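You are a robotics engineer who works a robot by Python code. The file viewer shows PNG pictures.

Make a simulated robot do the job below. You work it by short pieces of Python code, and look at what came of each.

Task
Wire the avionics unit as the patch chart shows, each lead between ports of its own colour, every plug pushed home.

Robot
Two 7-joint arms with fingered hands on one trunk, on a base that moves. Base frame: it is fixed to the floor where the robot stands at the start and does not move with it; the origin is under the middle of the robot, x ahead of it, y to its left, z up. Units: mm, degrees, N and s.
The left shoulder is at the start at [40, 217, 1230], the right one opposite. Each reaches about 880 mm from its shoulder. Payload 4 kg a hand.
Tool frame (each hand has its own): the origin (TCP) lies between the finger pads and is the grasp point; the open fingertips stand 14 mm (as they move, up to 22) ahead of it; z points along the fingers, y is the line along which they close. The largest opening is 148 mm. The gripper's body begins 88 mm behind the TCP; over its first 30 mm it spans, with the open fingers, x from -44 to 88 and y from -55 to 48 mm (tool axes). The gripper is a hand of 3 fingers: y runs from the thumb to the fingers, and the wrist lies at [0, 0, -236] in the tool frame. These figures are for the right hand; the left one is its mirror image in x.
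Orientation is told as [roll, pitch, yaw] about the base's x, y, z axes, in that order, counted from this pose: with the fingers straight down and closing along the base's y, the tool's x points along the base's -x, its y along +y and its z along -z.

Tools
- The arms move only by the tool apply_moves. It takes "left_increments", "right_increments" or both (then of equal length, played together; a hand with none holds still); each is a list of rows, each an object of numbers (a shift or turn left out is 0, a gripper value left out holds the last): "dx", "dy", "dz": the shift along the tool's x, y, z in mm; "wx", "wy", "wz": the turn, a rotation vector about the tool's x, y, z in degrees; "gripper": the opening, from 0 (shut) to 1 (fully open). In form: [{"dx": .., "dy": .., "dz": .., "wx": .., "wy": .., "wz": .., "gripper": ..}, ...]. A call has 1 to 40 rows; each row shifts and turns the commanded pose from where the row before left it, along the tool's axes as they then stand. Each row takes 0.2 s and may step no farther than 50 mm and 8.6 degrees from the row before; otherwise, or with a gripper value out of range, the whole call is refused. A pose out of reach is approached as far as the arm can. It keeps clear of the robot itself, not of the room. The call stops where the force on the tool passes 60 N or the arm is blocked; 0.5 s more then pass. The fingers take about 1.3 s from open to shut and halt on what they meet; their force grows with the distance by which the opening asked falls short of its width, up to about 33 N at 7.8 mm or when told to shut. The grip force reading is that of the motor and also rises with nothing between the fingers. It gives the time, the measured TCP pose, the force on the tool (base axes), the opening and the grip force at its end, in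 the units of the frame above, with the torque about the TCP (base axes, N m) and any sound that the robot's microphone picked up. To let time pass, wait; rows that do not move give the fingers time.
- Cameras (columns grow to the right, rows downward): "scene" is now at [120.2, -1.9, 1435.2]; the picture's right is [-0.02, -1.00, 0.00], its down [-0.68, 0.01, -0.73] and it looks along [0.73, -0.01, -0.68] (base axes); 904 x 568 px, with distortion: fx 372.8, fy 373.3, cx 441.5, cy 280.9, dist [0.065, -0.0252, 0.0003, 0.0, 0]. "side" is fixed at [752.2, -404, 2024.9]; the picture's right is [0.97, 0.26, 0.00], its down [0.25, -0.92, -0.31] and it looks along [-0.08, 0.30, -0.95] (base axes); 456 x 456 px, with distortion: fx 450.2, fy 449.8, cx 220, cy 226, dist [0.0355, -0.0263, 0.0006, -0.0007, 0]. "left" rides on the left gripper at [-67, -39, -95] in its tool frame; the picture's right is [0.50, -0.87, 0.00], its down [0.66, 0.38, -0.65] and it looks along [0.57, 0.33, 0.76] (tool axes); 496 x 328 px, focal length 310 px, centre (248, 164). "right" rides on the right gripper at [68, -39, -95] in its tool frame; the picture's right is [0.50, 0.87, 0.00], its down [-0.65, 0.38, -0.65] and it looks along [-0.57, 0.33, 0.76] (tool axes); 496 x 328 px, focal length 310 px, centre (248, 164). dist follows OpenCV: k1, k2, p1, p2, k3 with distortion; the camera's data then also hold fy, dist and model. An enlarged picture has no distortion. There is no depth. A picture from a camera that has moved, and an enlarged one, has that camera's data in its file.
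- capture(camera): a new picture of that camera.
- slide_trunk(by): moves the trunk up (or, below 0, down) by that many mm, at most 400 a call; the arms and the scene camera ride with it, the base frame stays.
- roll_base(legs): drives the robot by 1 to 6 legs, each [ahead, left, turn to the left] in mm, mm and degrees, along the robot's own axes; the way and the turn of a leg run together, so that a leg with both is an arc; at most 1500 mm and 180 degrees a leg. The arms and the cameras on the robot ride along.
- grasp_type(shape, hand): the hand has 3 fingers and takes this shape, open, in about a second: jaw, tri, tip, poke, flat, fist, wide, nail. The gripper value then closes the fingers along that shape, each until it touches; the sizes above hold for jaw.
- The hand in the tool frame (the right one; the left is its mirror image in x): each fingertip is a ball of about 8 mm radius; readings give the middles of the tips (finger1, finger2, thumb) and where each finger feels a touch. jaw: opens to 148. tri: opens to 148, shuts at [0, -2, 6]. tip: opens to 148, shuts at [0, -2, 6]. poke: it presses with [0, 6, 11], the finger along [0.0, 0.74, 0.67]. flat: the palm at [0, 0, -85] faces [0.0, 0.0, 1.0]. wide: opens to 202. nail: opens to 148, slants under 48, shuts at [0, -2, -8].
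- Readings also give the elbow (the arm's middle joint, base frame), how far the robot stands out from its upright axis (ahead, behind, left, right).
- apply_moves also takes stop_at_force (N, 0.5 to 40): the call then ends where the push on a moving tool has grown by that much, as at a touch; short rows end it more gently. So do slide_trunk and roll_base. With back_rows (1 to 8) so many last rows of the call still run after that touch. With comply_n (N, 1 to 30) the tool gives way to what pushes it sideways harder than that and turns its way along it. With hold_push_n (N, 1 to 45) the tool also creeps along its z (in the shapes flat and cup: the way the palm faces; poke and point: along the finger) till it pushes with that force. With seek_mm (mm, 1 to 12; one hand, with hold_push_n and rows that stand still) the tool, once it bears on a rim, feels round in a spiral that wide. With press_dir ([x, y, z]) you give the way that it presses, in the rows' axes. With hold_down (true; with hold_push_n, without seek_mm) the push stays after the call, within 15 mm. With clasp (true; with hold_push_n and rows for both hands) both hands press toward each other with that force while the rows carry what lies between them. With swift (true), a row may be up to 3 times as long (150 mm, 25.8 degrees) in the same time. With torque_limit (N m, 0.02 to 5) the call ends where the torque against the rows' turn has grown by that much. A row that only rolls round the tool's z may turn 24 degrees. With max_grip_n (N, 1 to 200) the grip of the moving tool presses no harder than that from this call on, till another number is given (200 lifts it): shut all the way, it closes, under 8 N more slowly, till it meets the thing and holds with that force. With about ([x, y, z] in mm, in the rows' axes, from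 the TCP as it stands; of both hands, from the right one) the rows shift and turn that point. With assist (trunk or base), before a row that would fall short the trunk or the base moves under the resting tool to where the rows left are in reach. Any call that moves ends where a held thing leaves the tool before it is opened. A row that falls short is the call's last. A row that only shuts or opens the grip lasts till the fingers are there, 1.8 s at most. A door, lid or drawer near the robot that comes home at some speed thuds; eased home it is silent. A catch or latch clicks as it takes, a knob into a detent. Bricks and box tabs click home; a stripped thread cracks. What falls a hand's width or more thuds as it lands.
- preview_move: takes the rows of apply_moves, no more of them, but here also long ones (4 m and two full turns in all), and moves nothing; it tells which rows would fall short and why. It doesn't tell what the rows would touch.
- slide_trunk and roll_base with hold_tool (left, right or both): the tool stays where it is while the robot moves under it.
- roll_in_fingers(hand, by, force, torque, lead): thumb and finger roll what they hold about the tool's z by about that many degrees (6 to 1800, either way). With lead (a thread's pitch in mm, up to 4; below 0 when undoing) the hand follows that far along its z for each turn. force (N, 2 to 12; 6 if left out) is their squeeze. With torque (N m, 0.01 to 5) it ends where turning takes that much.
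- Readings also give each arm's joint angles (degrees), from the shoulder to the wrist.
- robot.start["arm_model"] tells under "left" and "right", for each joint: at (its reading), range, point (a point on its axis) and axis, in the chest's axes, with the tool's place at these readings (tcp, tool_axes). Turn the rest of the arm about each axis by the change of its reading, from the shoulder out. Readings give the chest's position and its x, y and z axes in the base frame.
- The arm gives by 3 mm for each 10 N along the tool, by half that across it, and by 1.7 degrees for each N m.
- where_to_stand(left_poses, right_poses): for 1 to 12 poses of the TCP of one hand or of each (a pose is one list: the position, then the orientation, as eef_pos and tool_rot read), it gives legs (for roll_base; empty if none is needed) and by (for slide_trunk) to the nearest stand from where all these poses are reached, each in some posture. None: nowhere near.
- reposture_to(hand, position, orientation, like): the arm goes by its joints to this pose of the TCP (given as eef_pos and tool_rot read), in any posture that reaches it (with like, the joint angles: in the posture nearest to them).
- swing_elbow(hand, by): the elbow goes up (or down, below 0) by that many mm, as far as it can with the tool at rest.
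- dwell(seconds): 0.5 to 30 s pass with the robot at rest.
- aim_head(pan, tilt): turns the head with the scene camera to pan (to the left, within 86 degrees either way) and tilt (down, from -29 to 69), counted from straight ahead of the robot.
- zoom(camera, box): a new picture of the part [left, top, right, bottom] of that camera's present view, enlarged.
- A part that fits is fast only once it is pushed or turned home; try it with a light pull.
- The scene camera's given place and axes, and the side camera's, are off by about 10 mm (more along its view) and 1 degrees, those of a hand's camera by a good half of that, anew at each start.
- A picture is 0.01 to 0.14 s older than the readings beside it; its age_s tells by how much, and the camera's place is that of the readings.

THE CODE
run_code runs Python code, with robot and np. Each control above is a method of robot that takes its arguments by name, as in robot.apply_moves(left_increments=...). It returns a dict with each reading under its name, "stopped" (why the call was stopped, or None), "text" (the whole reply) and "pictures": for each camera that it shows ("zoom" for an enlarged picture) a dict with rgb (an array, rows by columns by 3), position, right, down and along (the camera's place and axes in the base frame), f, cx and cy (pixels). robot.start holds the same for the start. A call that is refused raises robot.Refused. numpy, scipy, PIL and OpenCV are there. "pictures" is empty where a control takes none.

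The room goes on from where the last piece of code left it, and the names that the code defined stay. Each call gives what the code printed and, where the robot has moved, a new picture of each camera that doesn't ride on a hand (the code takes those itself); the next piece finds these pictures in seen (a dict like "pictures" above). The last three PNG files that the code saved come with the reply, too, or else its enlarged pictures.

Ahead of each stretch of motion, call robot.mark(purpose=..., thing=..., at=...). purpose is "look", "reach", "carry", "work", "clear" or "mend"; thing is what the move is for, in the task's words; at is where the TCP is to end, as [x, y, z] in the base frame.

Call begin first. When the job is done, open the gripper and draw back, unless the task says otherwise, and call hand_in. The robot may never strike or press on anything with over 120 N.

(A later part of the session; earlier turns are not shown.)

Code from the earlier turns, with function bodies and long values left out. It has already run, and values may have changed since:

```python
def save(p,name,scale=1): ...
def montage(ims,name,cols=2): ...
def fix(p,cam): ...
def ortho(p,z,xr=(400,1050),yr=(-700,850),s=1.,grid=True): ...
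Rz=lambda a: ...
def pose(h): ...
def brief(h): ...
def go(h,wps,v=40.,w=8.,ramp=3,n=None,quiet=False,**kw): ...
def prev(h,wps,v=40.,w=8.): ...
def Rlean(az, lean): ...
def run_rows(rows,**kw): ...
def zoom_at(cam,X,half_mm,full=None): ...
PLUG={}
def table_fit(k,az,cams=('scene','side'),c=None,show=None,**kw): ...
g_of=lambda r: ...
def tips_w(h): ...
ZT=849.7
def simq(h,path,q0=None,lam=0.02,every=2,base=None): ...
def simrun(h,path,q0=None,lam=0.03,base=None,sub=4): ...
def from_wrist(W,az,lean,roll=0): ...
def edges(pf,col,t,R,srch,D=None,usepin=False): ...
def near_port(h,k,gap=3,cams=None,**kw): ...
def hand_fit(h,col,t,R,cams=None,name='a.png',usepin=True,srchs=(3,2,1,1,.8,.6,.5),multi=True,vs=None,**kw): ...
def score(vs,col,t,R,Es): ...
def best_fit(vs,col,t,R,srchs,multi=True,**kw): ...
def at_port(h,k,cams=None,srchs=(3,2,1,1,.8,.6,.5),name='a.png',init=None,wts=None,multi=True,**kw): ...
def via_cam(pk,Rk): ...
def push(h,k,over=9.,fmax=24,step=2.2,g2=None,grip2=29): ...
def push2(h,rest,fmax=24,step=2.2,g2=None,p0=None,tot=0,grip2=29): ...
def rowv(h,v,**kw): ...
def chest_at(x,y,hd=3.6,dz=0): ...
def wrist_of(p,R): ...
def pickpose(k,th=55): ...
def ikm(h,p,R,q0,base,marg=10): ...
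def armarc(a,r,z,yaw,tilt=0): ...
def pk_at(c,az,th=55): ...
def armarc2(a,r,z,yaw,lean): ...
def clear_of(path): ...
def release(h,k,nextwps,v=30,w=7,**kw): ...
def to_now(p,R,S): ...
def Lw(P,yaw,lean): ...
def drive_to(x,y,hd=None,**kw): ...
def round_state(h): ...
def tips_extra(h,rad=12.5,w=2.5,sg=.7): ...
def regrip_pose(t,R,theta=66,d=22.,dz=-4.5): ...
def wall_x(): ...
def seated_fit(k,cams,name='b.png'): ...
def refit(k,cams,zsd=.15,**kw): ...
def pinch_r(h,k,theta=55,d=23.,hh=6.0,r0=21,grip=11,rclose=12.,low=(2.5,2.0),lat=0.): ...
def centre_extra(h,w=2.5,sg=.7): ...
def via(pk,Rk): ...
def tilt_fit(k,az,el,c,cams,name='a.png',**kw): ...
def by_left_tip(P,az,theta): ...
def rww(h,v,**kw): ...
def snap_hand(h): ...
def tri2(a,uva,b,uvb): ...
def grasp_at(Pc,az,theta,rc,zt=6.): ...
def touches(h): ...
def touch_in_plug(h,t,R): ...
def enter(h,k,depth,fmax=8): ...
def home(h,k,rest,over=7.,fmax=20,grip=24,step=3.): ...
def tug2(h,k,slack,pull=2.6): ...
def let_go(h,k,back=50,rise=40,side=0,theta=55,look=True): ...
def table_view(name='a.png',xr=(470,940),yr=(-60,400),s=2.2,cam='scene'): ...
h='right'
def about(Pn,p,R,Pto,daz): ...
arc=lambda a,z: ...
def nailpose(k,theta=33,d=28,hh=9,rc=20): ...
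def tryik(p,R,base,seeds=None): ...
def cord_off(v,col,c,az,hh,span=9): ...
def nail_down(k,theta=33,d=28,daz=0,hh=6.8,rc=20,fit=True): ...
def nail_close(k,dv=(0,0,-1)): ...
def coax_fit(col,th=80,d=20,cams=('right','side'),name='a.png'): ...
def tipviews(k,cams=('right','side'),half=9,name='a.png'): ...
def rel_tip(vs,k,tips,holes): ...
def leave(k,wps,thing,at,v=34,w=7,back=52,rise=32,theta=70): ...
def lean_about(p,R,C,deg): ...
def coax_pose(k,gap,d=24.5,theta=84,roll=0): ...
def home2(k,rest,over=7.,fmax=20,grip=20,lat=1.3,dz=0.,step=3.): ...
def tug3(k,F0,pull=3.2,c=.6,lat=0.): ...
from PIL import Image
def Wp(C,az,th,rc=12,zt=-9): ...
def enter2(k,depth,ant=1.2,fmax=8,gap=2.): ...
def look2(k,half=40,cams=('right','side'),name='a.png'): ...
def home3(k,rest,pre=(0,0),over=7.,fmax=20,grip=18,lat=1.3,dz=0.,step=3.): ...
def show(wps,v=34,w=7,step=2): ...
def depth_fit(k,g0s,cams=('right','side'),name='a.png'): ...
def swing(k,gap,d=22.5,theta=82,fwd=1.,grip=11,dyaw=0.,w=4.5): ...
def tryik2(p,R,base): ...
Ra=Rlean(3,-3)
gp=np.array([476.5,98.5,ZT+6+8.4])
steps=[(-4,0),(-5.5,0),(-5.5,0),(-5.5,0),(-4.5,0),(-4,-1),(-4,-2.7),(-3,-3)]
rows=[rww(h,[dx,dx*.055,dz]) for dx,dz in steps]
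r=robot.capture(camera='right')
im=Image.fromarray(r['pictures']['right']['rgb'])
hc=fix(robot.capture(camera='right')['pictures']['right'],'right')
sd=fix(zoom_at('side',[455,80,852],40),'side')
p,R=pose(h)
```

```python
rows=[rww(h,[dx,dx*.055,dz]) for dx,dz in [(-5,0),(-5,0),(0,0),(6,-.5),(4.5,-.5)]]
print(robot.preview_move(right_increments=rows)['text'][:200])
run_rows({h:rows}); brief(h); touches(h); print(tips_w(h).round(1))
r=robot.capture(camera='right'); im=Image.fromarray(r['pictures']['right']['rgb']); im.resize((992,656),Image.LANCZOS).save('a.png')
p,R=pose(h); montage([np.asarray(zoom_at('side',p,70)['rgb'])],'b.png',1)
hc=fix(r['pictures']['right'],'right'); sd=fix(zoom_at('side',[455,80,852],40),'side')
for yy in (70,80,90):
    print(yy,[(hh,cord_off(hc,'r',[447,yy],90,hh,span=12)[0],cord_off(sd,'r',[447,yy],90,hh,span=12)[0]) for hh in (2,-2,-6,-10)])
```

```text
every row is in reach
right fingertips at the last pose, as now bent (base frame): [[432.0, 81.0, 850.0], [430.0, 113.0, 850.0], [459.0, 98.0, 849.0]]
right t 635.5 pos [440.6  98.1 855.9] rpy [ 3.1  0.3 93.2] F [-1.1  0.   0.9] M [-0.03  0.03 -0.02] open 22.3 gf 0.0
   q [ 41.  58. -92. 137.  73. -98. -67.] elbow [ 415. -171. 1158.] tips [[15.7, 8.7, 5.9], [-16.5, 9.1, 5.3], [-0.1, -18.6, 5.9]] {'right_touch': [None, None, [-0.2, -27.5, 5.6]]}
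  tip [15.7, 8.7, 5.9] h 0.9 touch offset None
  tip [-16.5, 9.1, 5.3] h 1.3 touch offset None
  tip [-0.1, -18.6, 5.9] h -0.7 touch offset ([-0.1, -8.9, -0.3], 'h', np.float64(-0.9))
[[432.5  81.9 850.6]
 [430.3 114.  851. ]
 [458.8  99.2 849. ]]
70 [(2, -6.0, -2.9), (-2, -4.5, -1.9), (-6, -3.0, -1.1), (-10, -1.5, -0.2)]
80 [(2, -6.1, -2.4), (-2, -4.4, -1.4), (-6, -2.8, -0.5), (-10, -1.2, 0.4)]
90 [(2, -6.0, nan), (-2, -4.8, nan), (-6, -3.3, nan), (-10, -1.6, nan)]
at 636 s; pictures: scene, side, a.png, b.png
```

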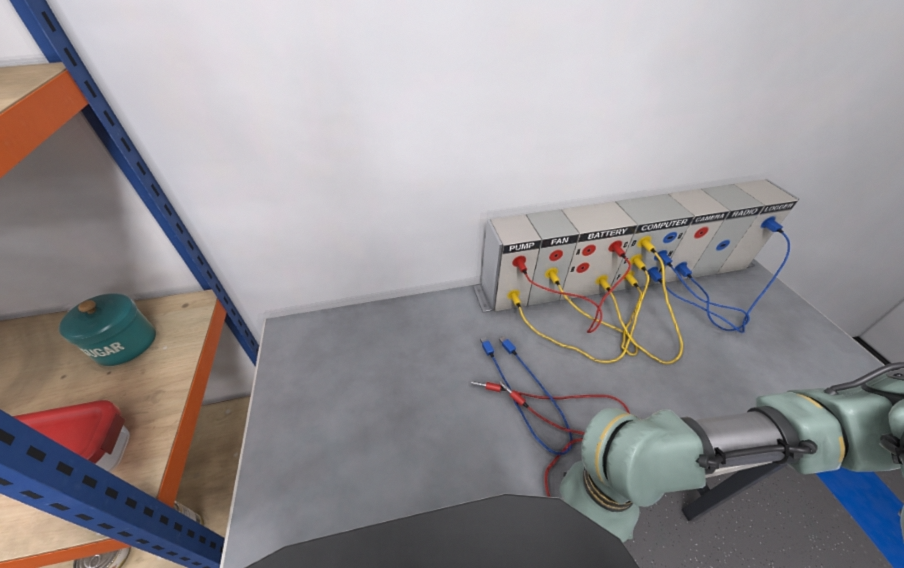

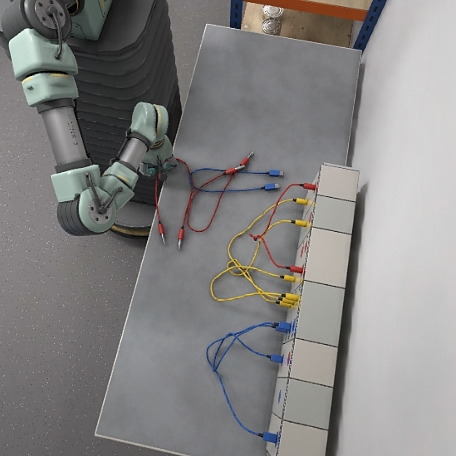

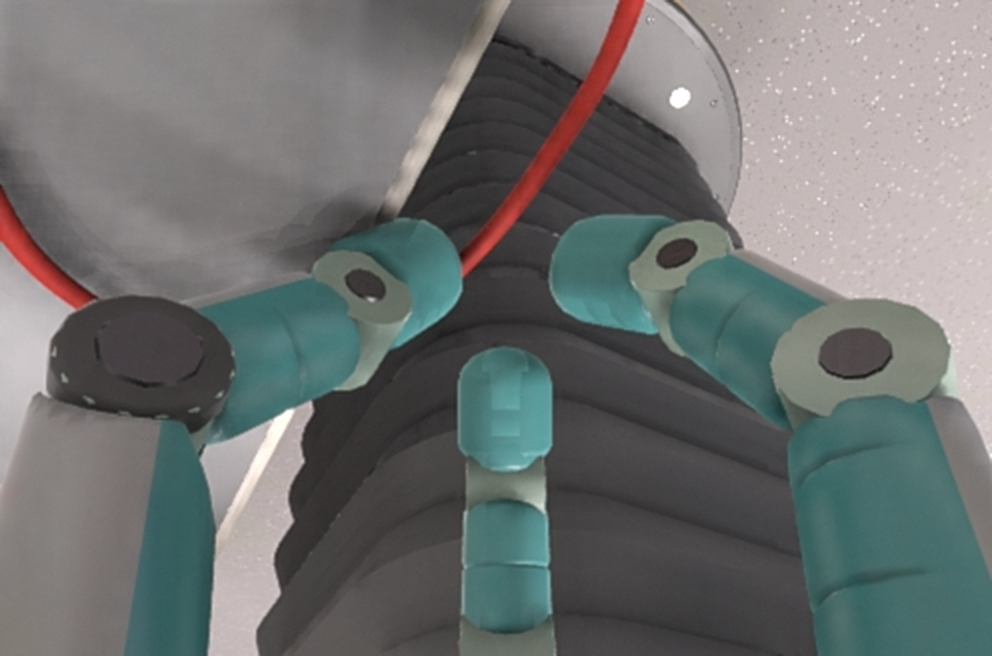

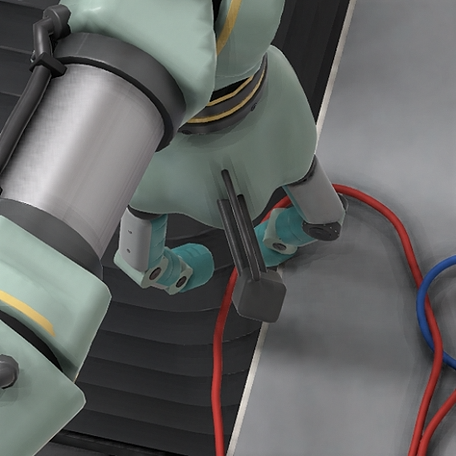

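```python
table_view('b.png',xr=(430,700),yr=(-150,210),s=3,cam='side')
montage(table_fit('R3a',-68,('side',),c=[510,-85,ZT+7],usepin=True,prior=[20,20,.1,.01,.01,30]),'a.png',1)
```

```text
fit t [515.93 -95.66 856.7 ] az/el/roll [-60.05  -0.     0.  ] n [(74, 64, 6)] rms 0.22 sd [0.4  0.08 0.1  0.01 0.01 0.22] {}
at 636 s; pictures: b.png, a.png
```

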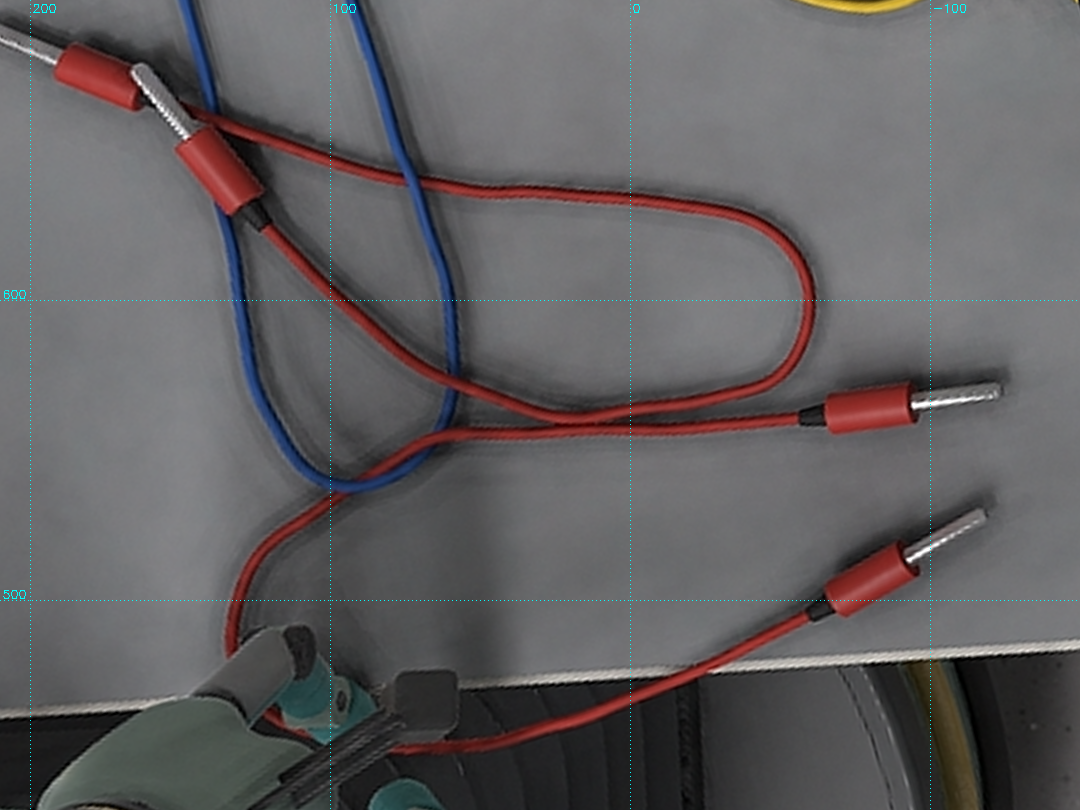

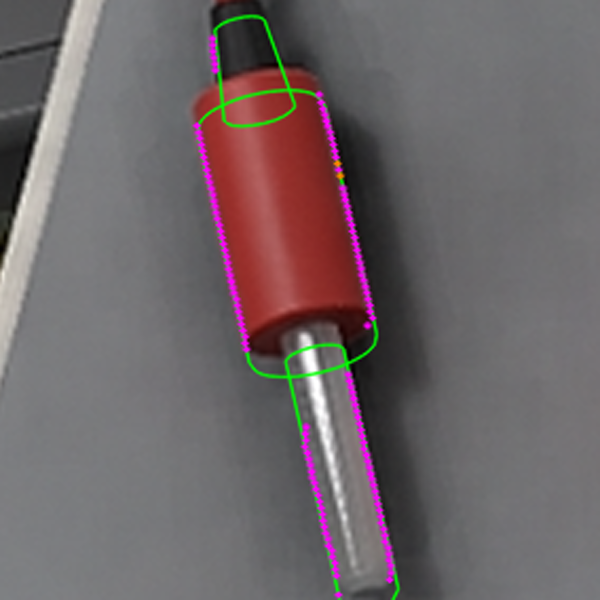

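```python
u=Rz(-60)[:,0]; B0=np.array([495.2,-60,0]); Pa=B0-10*u; Pa[2]=ZT+9; Ra=Rlean(30,0); gp=Pa-Ra@[0,-4.5,6]; print(gp.round(1))
p,R=pose(h)
wps=[(p+[-2,0,22],R,None),(np.array([470,30,915.]),Rlean(18,-2),None),(gp+[0,0,30],Ra,None)]
lift=[(gp,Ra,None),(gp+[4,3,40],Ra,None),(np.array([520,0,1030.]),Rlean(30,0),None),(np.array([575,90,1220.]),Rlean(50,35),None),(np.array([610,190,1395.]),Rlean(65,70),None)]
carry=[(np.array([680,-50,1395.]),Rlean(20,70),None),(np.array([660,-380,1390.]),Rlean(-40,70),None),(np.array([650,-330,1300.]),Rlean(-50,60),None),(np.array([640,-150,1130.]),Rlean(-60,35),None),(np.array([560,-150,980.]),Rlean(-60,15),None),(np.array([545,-270,870.]),Rlean(-60,0),None)]
prev(h,wps+lift,30,7); show(wps+lift+carry,30,7,3)
```

```text
[486.3 -53.6 864.7]
31 rows: every row is in reach
right fingertips at the last pose, as now bent (base frame): [[624.0, 185.0, 1384.0], [595.0, 199.0, 1384.0], [613.0, 201.0, 1411.0]]
[ 42.  58. -92. 137.  75. -99. -67.] 0.0 [ 417. -170. 1161.]
[ 49.  67. -89. 141.  83. -97. -83.] 0.0 [ 401. -202. 1213.]
[  48.   80.  -87.  132.   81.  -81. -122.] 0.0 [ 343. -235. 1263.]
[  46.   81.  -87.  127.   79.  -74. -133.] 0.0 [ 335. -238. 1267.]
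[  57.   82.  -81.  136.   96.  -91. -125.] 0.0 [ 340. -239. 1286.]
[  70.   77.  -76.  139.  117. -107. -112.] 0.0 [ 376. -230. 1295.]
[  78.   79.  -68.  143.  123. -103. -120.] 0.0 [ 369. -233. 1316.]
[  80.   83.  -59.  142.  123.  -87. -138.] 0.0 [ 346. -240. 1329.]
[  83.   81.  -53.  138.  129.  -77. -149.] 0.0 [ 357. -237. 1334.]
[  84.   76.  -47.  134.  131.  -65. -158.] 0.0 [ 383. -228. 1335.]
[  81.   78.  -45.  131.  123.  -54. -160.] 0.0 [ 373. -232. 1331.]
[  80.   87.  -45.  129.  115.  -54. -154.] 0.0 [ 315. -246. 1339.]
[  79.   94.  -46.  126.  108.  -55. -147.] 0.0 [ 272. -250. 1347.]
[  78.  101.  -48.  123.  100.  -55. -142.] 0.0 [ 230. -249. 1355.]
[  78.  105.  -51.  118.   91.  -53. -137.] 0.0 [ 203. -246. 1360.]
[  77.  107.  -54.  112.   80.  -55. -129.] 0.0 [ 197. -245. 1361.]
[  76.  103.  -53.  105.   69.  -66. -115.] 0.0 [ 219. -248. 1358.]
[ 71.  99. -52. 111.  71. -91. -91.] 0.0 [ 249. -250. 1353.]
[  68.   94.  -54.  119.   78. -108.  -70.] 0.0 [ 276. -250. 1343.]
[  66.   86.  -55.  126.   93. -130.  -45.] 0.0 [ 327. -244. 1321.]
[  68.   78.  -60.  128.  108. -143.  -23.] 0.0 [ 374. -231. 1300.]
[  56.   80.  -60.  126.   99. -122.  -33.] 0.0 [ 353. -236. 1289.]
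[ 45.  87. -64. 126.  89. -97. -44.] 0.0 [ 316. -246. 1301.]
[ 38.  87. -69. 112.  87. -74. -65.] 0.0 [ 309. -246. 1297.]
[ 35.  85. -71.  89. 101. -63. -94.] 0.0 [ 316. -244. 1281.]
[  34.   83.  -71.   81.  106.  -63. -103.] 0.0
at 636 s; pictures: scene, side
```

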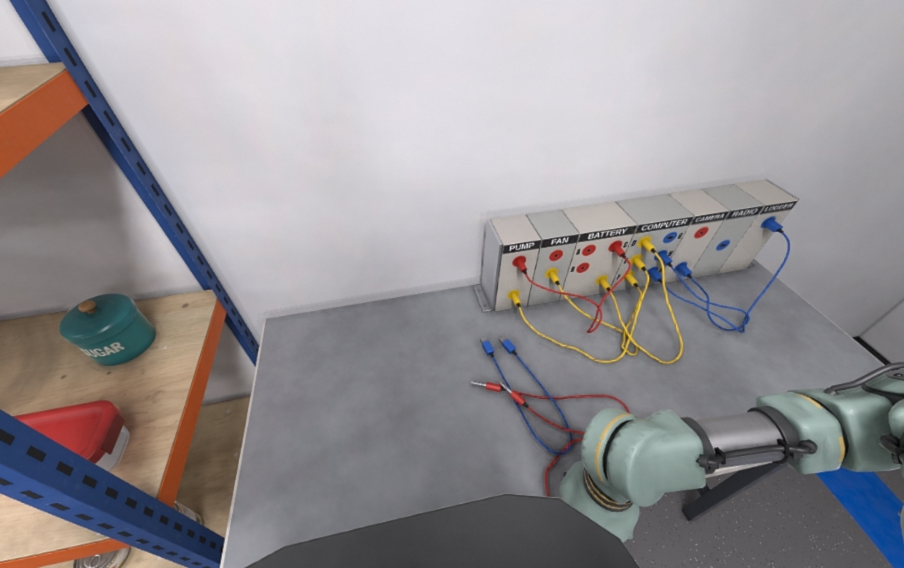

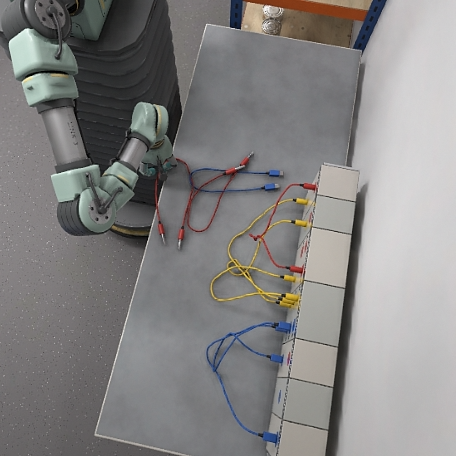

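```python
robot.mark(purpose='reach',thing='cord of the near red lead, just behind its plug',at=gp.round().tolist())
go(h,wps,v=22,w=6,ramp=3)
PLUG['R3a']=(np.array([514.3,-93,ZT+7]),Rz(-60))
ims=table_fit('R3a',-60,('right','side'),c=[507,-81,ZT+7],usepin=True,srchs=(5,4,3,2,1,.6,.5),prior=[20,20,1,.01,.01,30])
hc=fix(robot.capture(camera='right')['pictures']['right'],'right'); sd=fix(zoom_at('side',[495,-55,852],60),'side')
montage(ims,'a.png',2); montage([ortho(v,ZT+5.5,(450,560),(-120,10),s=5) for v in (hc,sd)],'b.png',2)
```

```text
right t 638.5 pos [486.  -55.7 894.8] rpy [  0.1   0.4 119.7] F [0.6 0.5 0.1] M [-0.01  0.01 -0.02] open 22.3 gf 0.0
   q [  45.   83.  -87.  129.   78.  -74. -132.] elbow [ 330. -240. 1275.] tips [[15.7, 8.7, 5.9], [-16.5, 9.1, 5.3], [-0.1, -18.6, 5.9]] {}
fit t [514.79 -94.93 855.87] az/el/roll [-63.3  -0.   -0. ] n [(132, 21, 15), (96, 82, 10)] rms 0.45 sd [0.12 0.06 0.23 0.01 0.01 0.11] {}
at 639 s; pictures: scene, side, a.png, b.png
```

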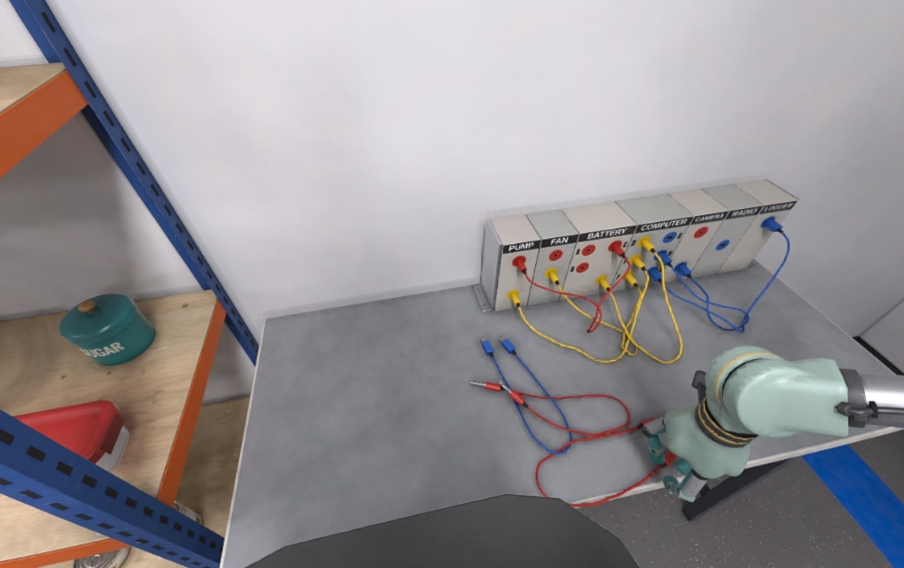

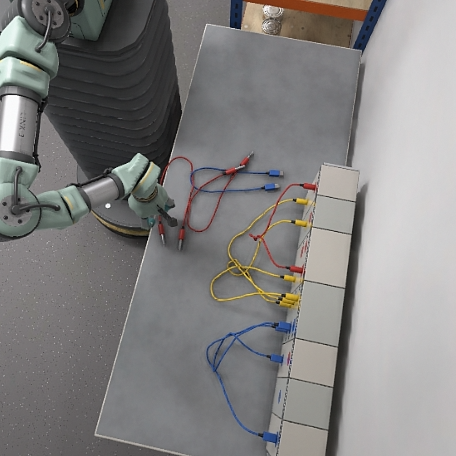

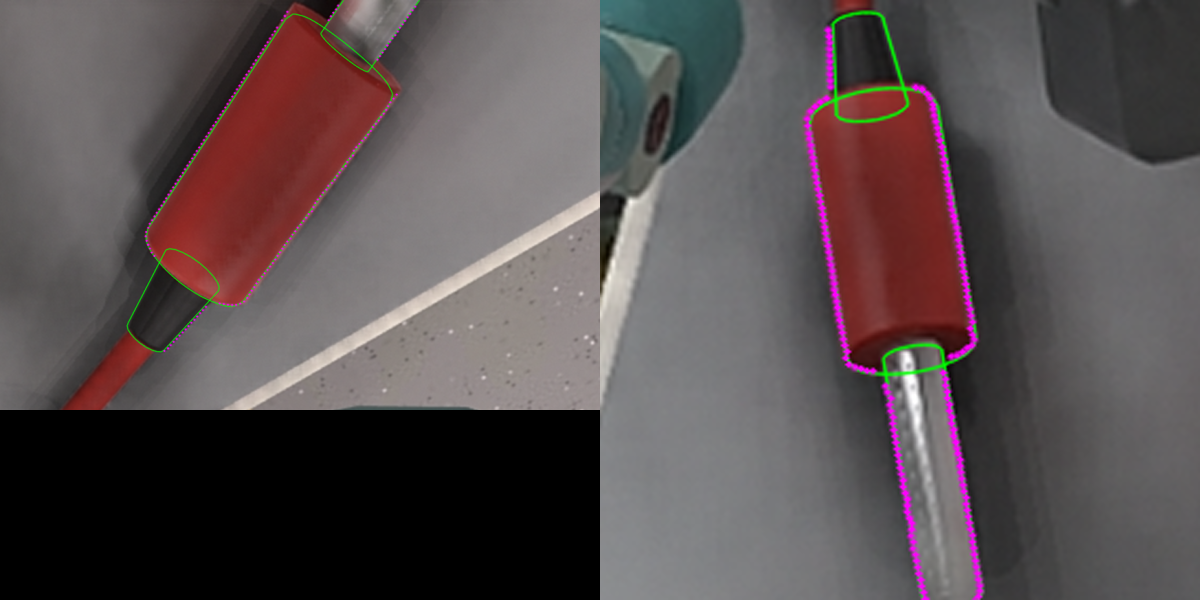

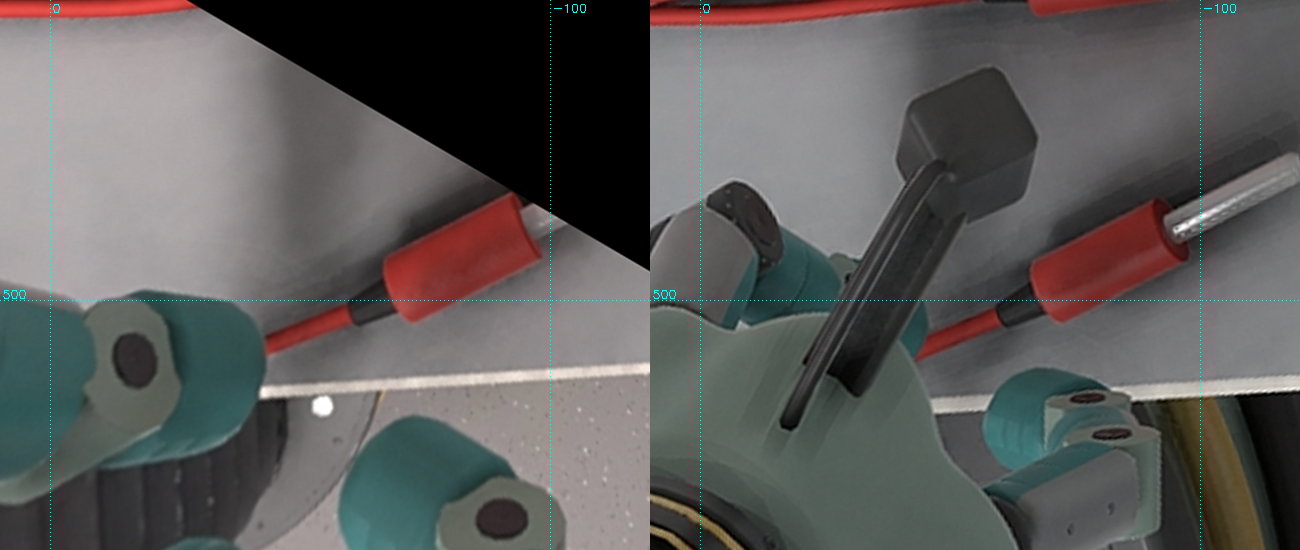

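```python
u=Rz(-67)[:,0]; Pa=np.array([497.2,-60.3,0])-7*u; Pa[2]=ZT+9.2; Ra=Rlean(23,0); gp=Pa-Ra@[0,-5.2,6]
go(h,[(gp+[0,0,10],Ra,None),(gp,Ra,None)],v=8,w=3,ramp=2); touches(h)
a=zoom_at('right',Pa,35)
run_rows({h:[dict(gripper=0.),dict(dx=0.)]},max_grip_n=10); brief(h); touches(h)
b=zoom_at('right',Pa,35)
montage([a['rgb'],b['rgb']],'a.png',2)
```

```text
right t 640.6 pos [488.8 -55.  864.7] rpy [  0.1   0.1 113.2] F [-1.8 -0.1  1.5] M [-0.04  0.03 -0.03] open 22.9 gf 0.1
   q [  43.   80.  -88.  124.   74.  -70. -127.] elbow [ 338. -234. 1254.] tips [[16.6, 9.7, 6.1], [-16.5, 9.1, 5.3], [-0.1, -18.6, 5.9]] {'right_touch': [[16.1, 8.1, 15.1], None, None]}
  tip [16.6, 9.7, 6.1] h 8.9 touch offset ([-0.5, -1.6, 9.0], 'h', np.float64(-0.1))
  tip [-16.5, 9.1, 5.3] h 9.7 touch offset None
  tip [-0.1, -18.6, 5.9] h 9.1 touch offset None
right t 642.2 pos [489.1 -54.4 866.7] rpy [  0.    0.  113.2] F [-0.2 -0.4  5.2] M [ 0.04 -0.02 -0.02] open 0.1 gf 10.0
   q [  43.   80.  -88.  124.   75.  -71. -127.] elbow [ 339. -236. 1255.] tips [[5.2, 3.9, 8.0], [-4.5, 4.3, 8.5], [0.5, -10.6, 8.0]] {'right_touch': [[4.6, 2.3, 13.8], [-4.4, 3.0, 14.8], [0.3, -11.8, 17.1]]}
  tip [5.2, 3.9, 8.0] h 9.0 touch offset ([-0.6, -1.6, 5.8], 'h', np.float64(3.2))
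  tip [-4.5, 4.3, 8.5] h 8.5 touch offset ([0.1, -1.3, 6.3], 'h', np.float64(2.2))
  tip [0.5, -10.6, 8.0] h 9.0 touch offset ([-0.2, -1.2, 9.1], 'h', np.float64(-0.1))
at 642 s; pictures: scene, side, a.png
```

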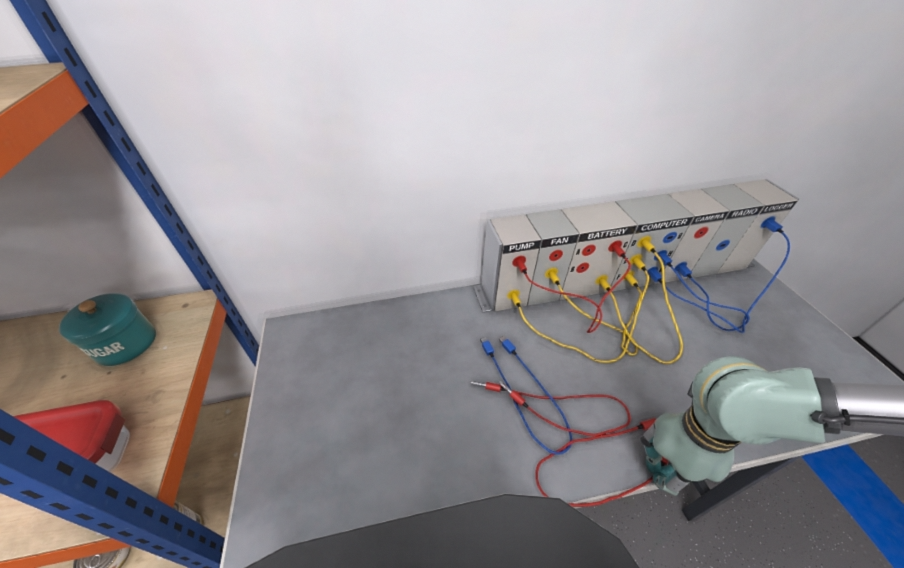

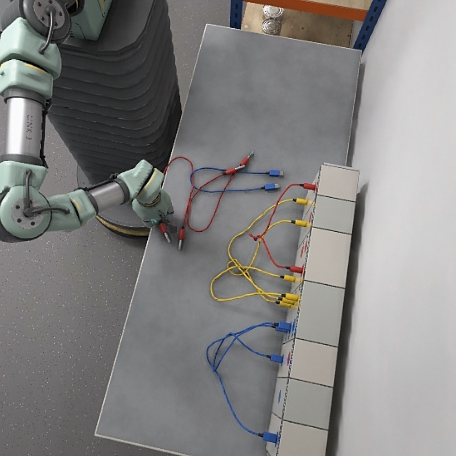

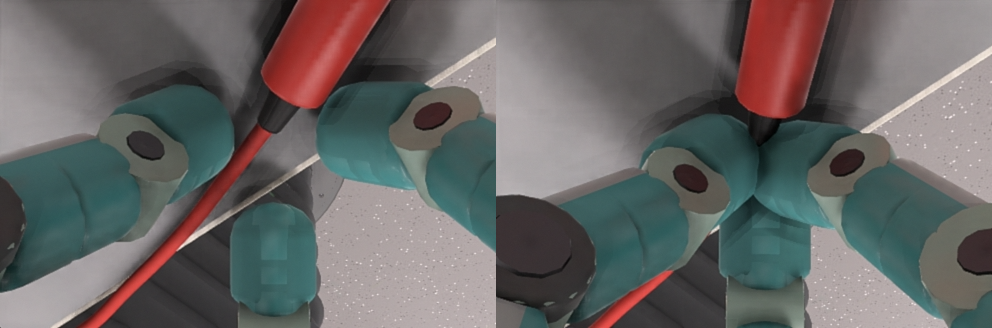

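```python
robot.mark(purpose='carry',thing='near red lead, drawn out of the blue lead and laid on the clear right side',at=[545,-440,870])
p,R=pose(h)
go(h,[(p+[8,2,32],R,None)],v=8,w=3,ramp=3); touches(h)
p,R=pose(h); montage([zoom_at('right',p,45)['rgb'],zoom_at('side',p,70)['rgb']],'a.png',2)
```

```text
right t 644.5 pos [497.8 -52.8 895.3] rpy [  0.    0.  113.2] F [-0.1 -0.2  0. ] M [-0.02  0.02  0.01] open 0.1 gf 4.7
   q [  46.   82.  -85.  127.   80.  -75. -127.] elbow [ 338. -240. 1269.] tips [[4.3, 4.5, 7.4], [-5.1, 5.1, 6.5], [-0.3, -7.8, 8.1]] {}
at 645 s; pictures: scene, side, a.png
```

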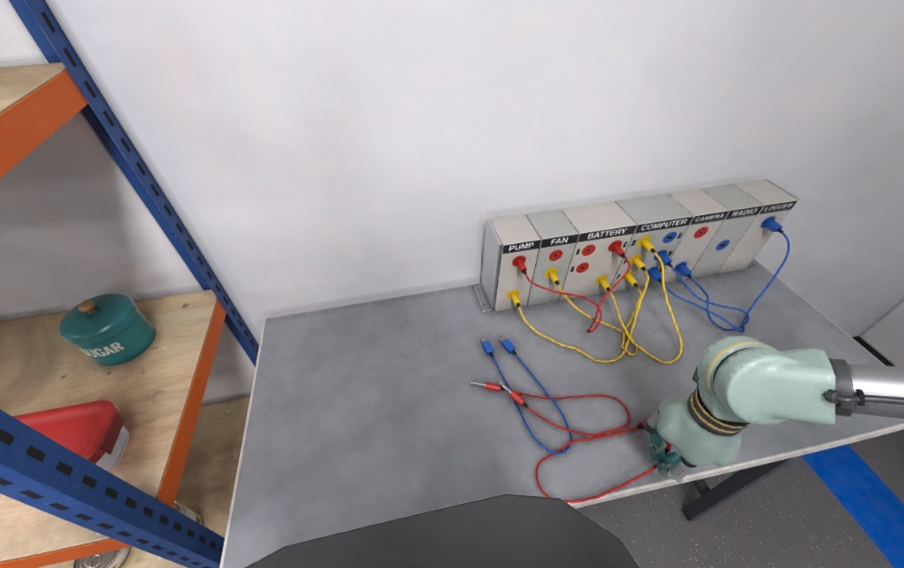

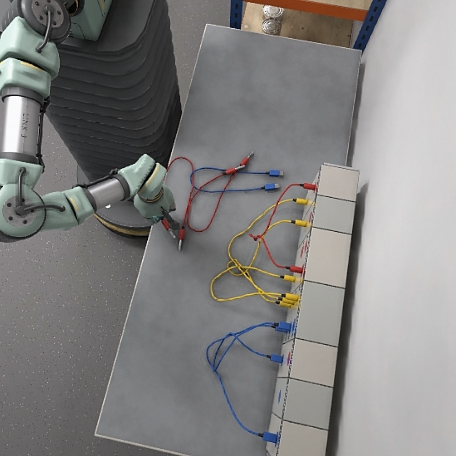

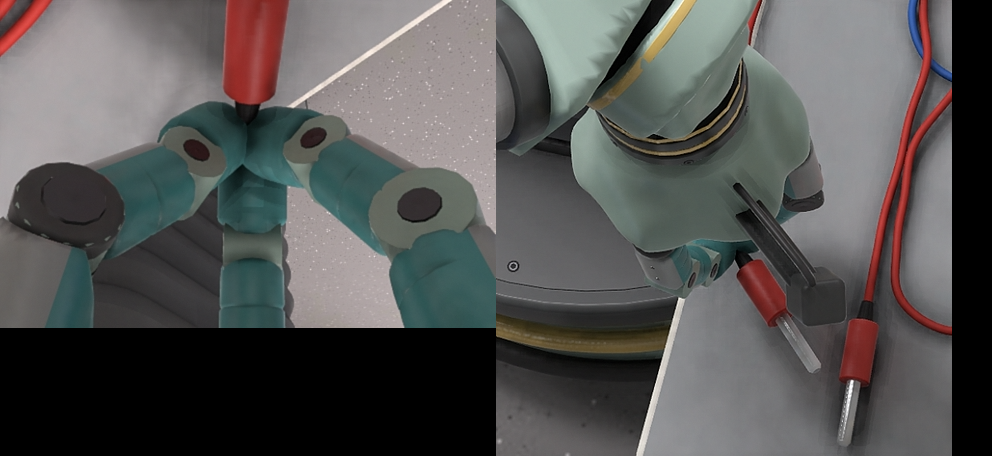

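```python
wps=[(np.array([530,-10,1030.]),Rlean(25,0),None),(np.array([572,85,1200.]),Rlean(42,30),None)]
nxt=[(np.array([600,190,1395.]),Rlean(58,68),None)]
t_=prev(h,wps+nxt,26,6)
if 'every row is in reach' in t_:
    go(h,wps,v=24,w=6,ramp=4)
    p,R=pose(h); montage([zoom_at('right',p,45)['rgb'],zoom_at('side',[560,80,950],190)['rgb'],zoom_at('scene',[560,80,900],130)['rgb']],'a.png',3)
```

```text
25 rows: right hand would fall short: row 13 (row 13: joint 4 at its end (1 is at the shoulder); short by 9.0 mm and 2.0 degrees; another posture of the arm reaches the last pose; with assist the robot looks for a place from which the rows are in reach)
right fingertips at the last pose, as now bent (base frame): [[606.0, 188.0, 1392.0], [597.0, 193.0, 1391.0], [604.0, 196.0, 1403.0]]
at 645 s; pictures: scene, side
```

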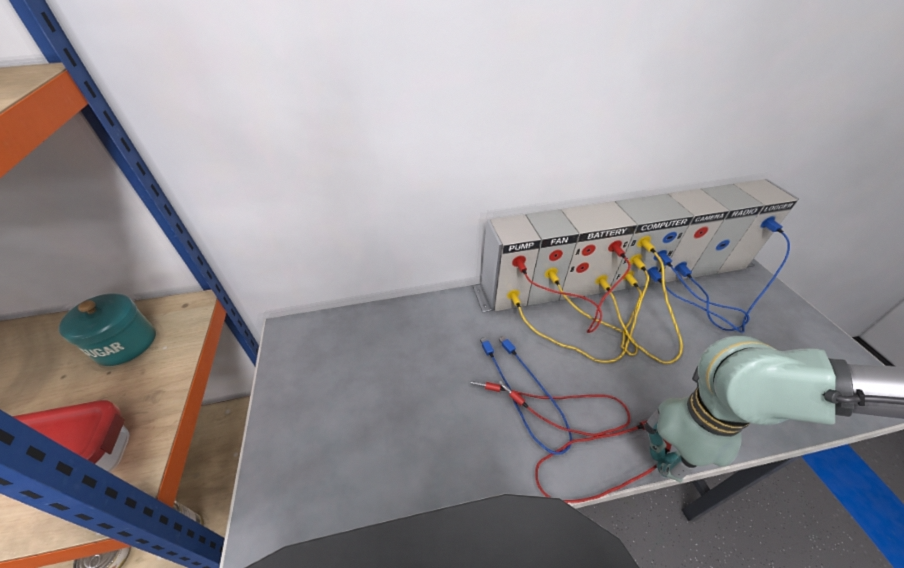

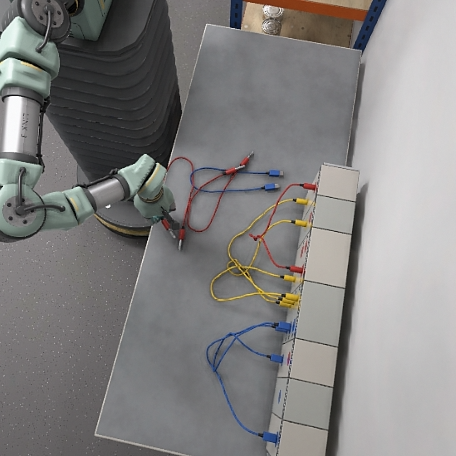

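```python
wps=[(np.array([535,-10,1030.]),Rlean(32,6),None),(np.array([585,70,1200.]),Rlean(58,40),None)]
nxt=[(np.array([605,185,1395.]),Rlean(64,70),None)]
t_=prev(h,wps+nxt,26,6)
if 'every row is in reach' in t_:
    go(h,wps,v=24,w=6,ramp=4)
    p,R=pose(h); montage([zoom_at('right',p,45)['rgb'],zoom_at('side',[560,80,950],190)['rgb'],zoom_at('scene',[560,80,900],130)['rgb']],'a.png',3)
```

```text
25 rows: every row is in reach
right fingertips at the last pose, as now bent (base frame): [[611.0, 184.0, 1392.0], [602.0, 188.0, 1391.0], [609.0, 191.0, 1403.0]]
right t 649.3 pos [ 584.9   68.6 1201.9] rpy [-40.1  -0.3 147.9] F [-0.1  0.3  0. ] M [-0.03  0.02 -0.02] open 0.1 gf 5.2
   q [  71.   90.  -58.  136.  126.  -70. -170.] elbow [ 301. -246. 1332.] tips [[5.0, 5.3, 7.2], [-5.1, 5.6, 8.2], [-0.2, -6.6, 8.1]] {}
at 650 s; pictures: scene, side
```

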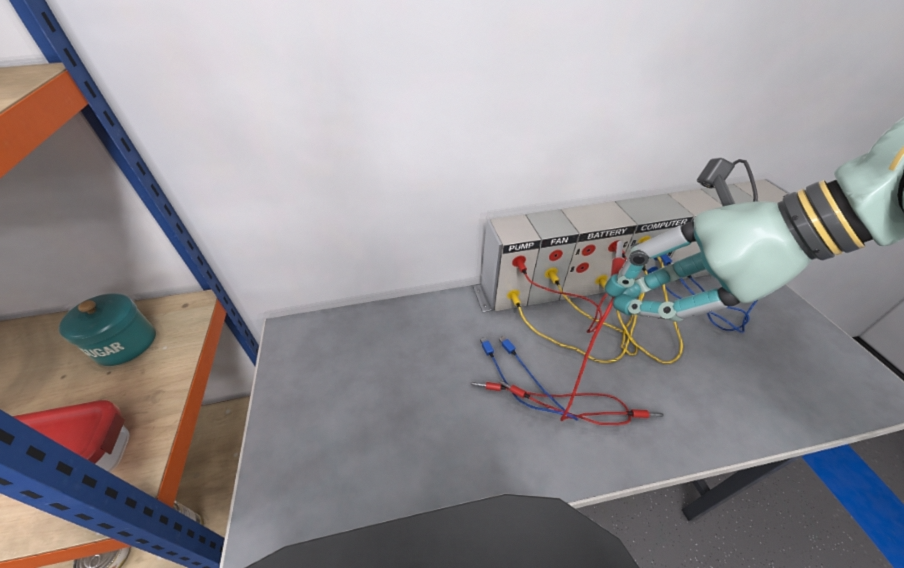

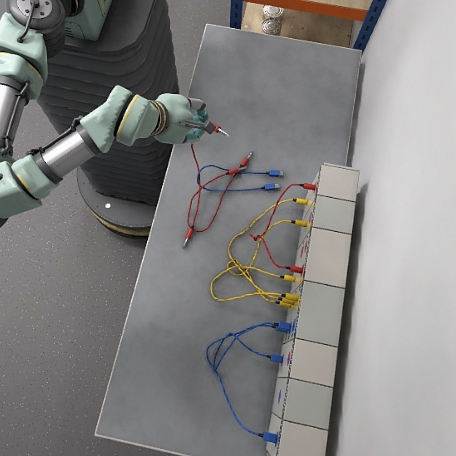

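```python
A=zoom_at('side',[590,60,900],150); B=zoom_at('scene',[590,60,900],100)
save(A,'a.png',2); save(B,'b.png',1); save(zoom_at('right',pose(h)[0],45),'c.png',1)
```

```text
at 650 s; pictures: a.png, b.png, c.png
```

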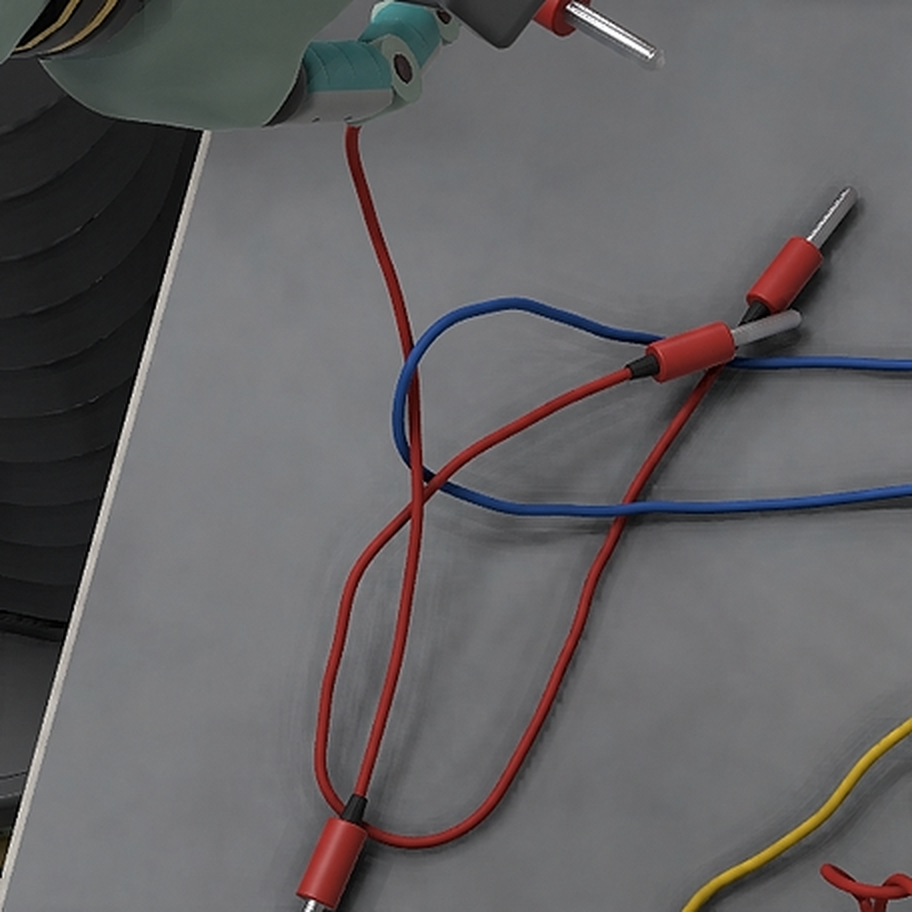

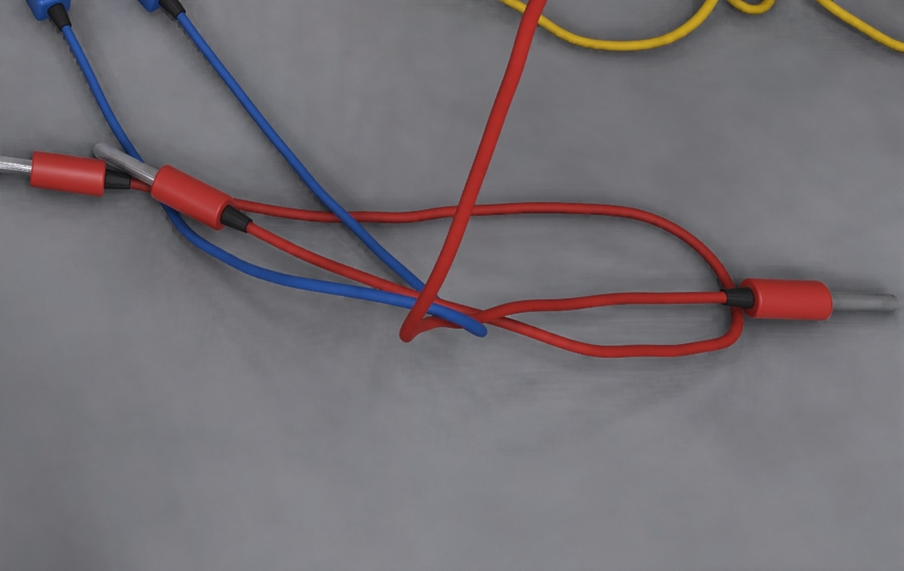

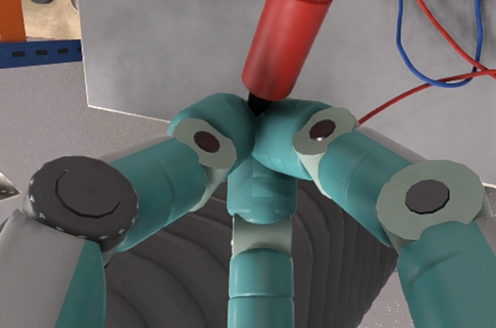

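```python
wps=[(np.array([598,150,1280.]),Rlean(55,52),None),(np.array([600,230,1340.]),Rlean(58,64),None)]
nxt=[(np.array([610,260,1420.]),Rlean(58,75),None)]
t_=prev(h,wps+nxt,20,5)
if 'every row is in reach' in t_:
    go(h,wps,v=17,w=5,ramp=4)
    A=zoom_at('side',[590,110,920],170); B=zoom_at('scene',[590,110,920],110)
    save(A,'a.png',2); save(B,'b.png',1); save(zoom_at('right',pose(h)[0],45),'c.png',1)
```

```text
18 rows: right hand would fall short: row 11 (row 11: joint 4 at its end (1 is at the shoulder); short by 10.0 mm and 1.0 degrees; another posture of the arm reaches the last pose; with assist the robot looks for a place from which the rows are in reach)
right fingertips at the last pose, as now bent (base frame): [[615.0, 261.0, 1414.0], [607.0, 267.0, 1412.0], [613.0, 267.0, 1425.0]]
at 650 s; pictures: scene, side
```

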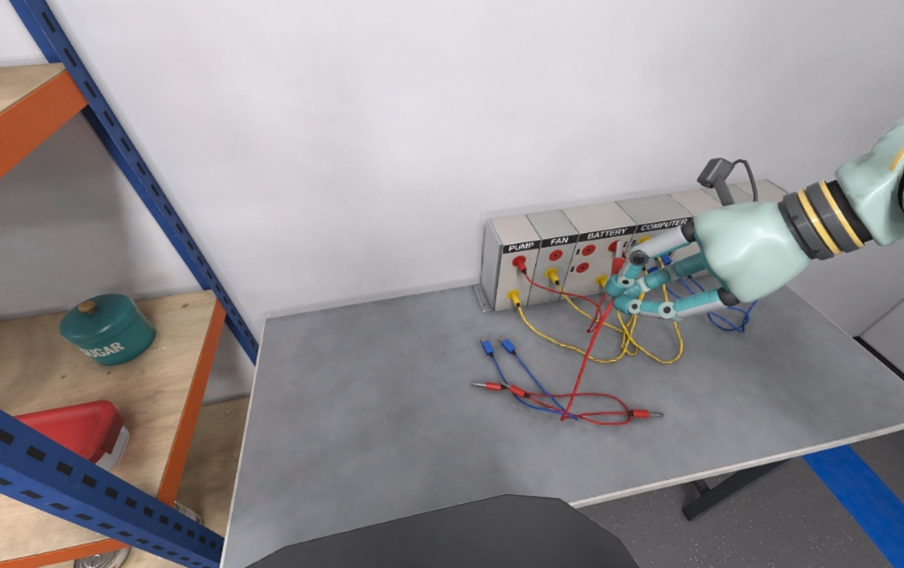

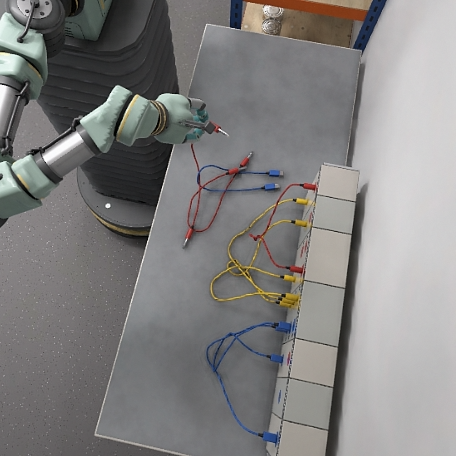

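```python
wps=[(np.array([610,145,1280.]),Rlean(58,52),None),(np.array([622,220,1345.]),Rlean(62,62),None)]
nxt=[(np.array([630,250,1420.]),Rlean(62,72),None)]
t_=prev(h,wps+nxt,20,5)
if 'every row is in reach' in t_:
    go(h,wps,v=17,w=5,ramp=4)
    A=zoom_at('side',[590,110,920],170); B=zoom_at('scene',[590,110,920],110)
    save(A,'a.png',2); save(B,'b.png',1); save(zoom_at('right',pose(h)[0],45),'c.png',1)
```

```text
18 rows: every row is in reach
right fingertips at the last pose, as now bent (base frame): [[635.0, 251.0, 1414.0], [626.0, 256.0, 1412.0], [633.0, 258.0, 1425.0]]
right t 654.5 pos [ 620.7  218.4 1344.7] rpy [-62.2   0.3 152.1] F [-1.2  0.3 -0.4] M [0.   0.01 0.  ] open 0.1 gf 4.4
   q [  86.   67.  -53.  137.  115.  -62. -147.] elbow [ 437. -205. 1335.] tips [[5.0, 5.3, 7.2], [-5.1, 5.6, 8.2], [-0.2, -6.6, 8.1]] {}
at 654 s; pictures: scene, side, a.png, b.png, c.png
```

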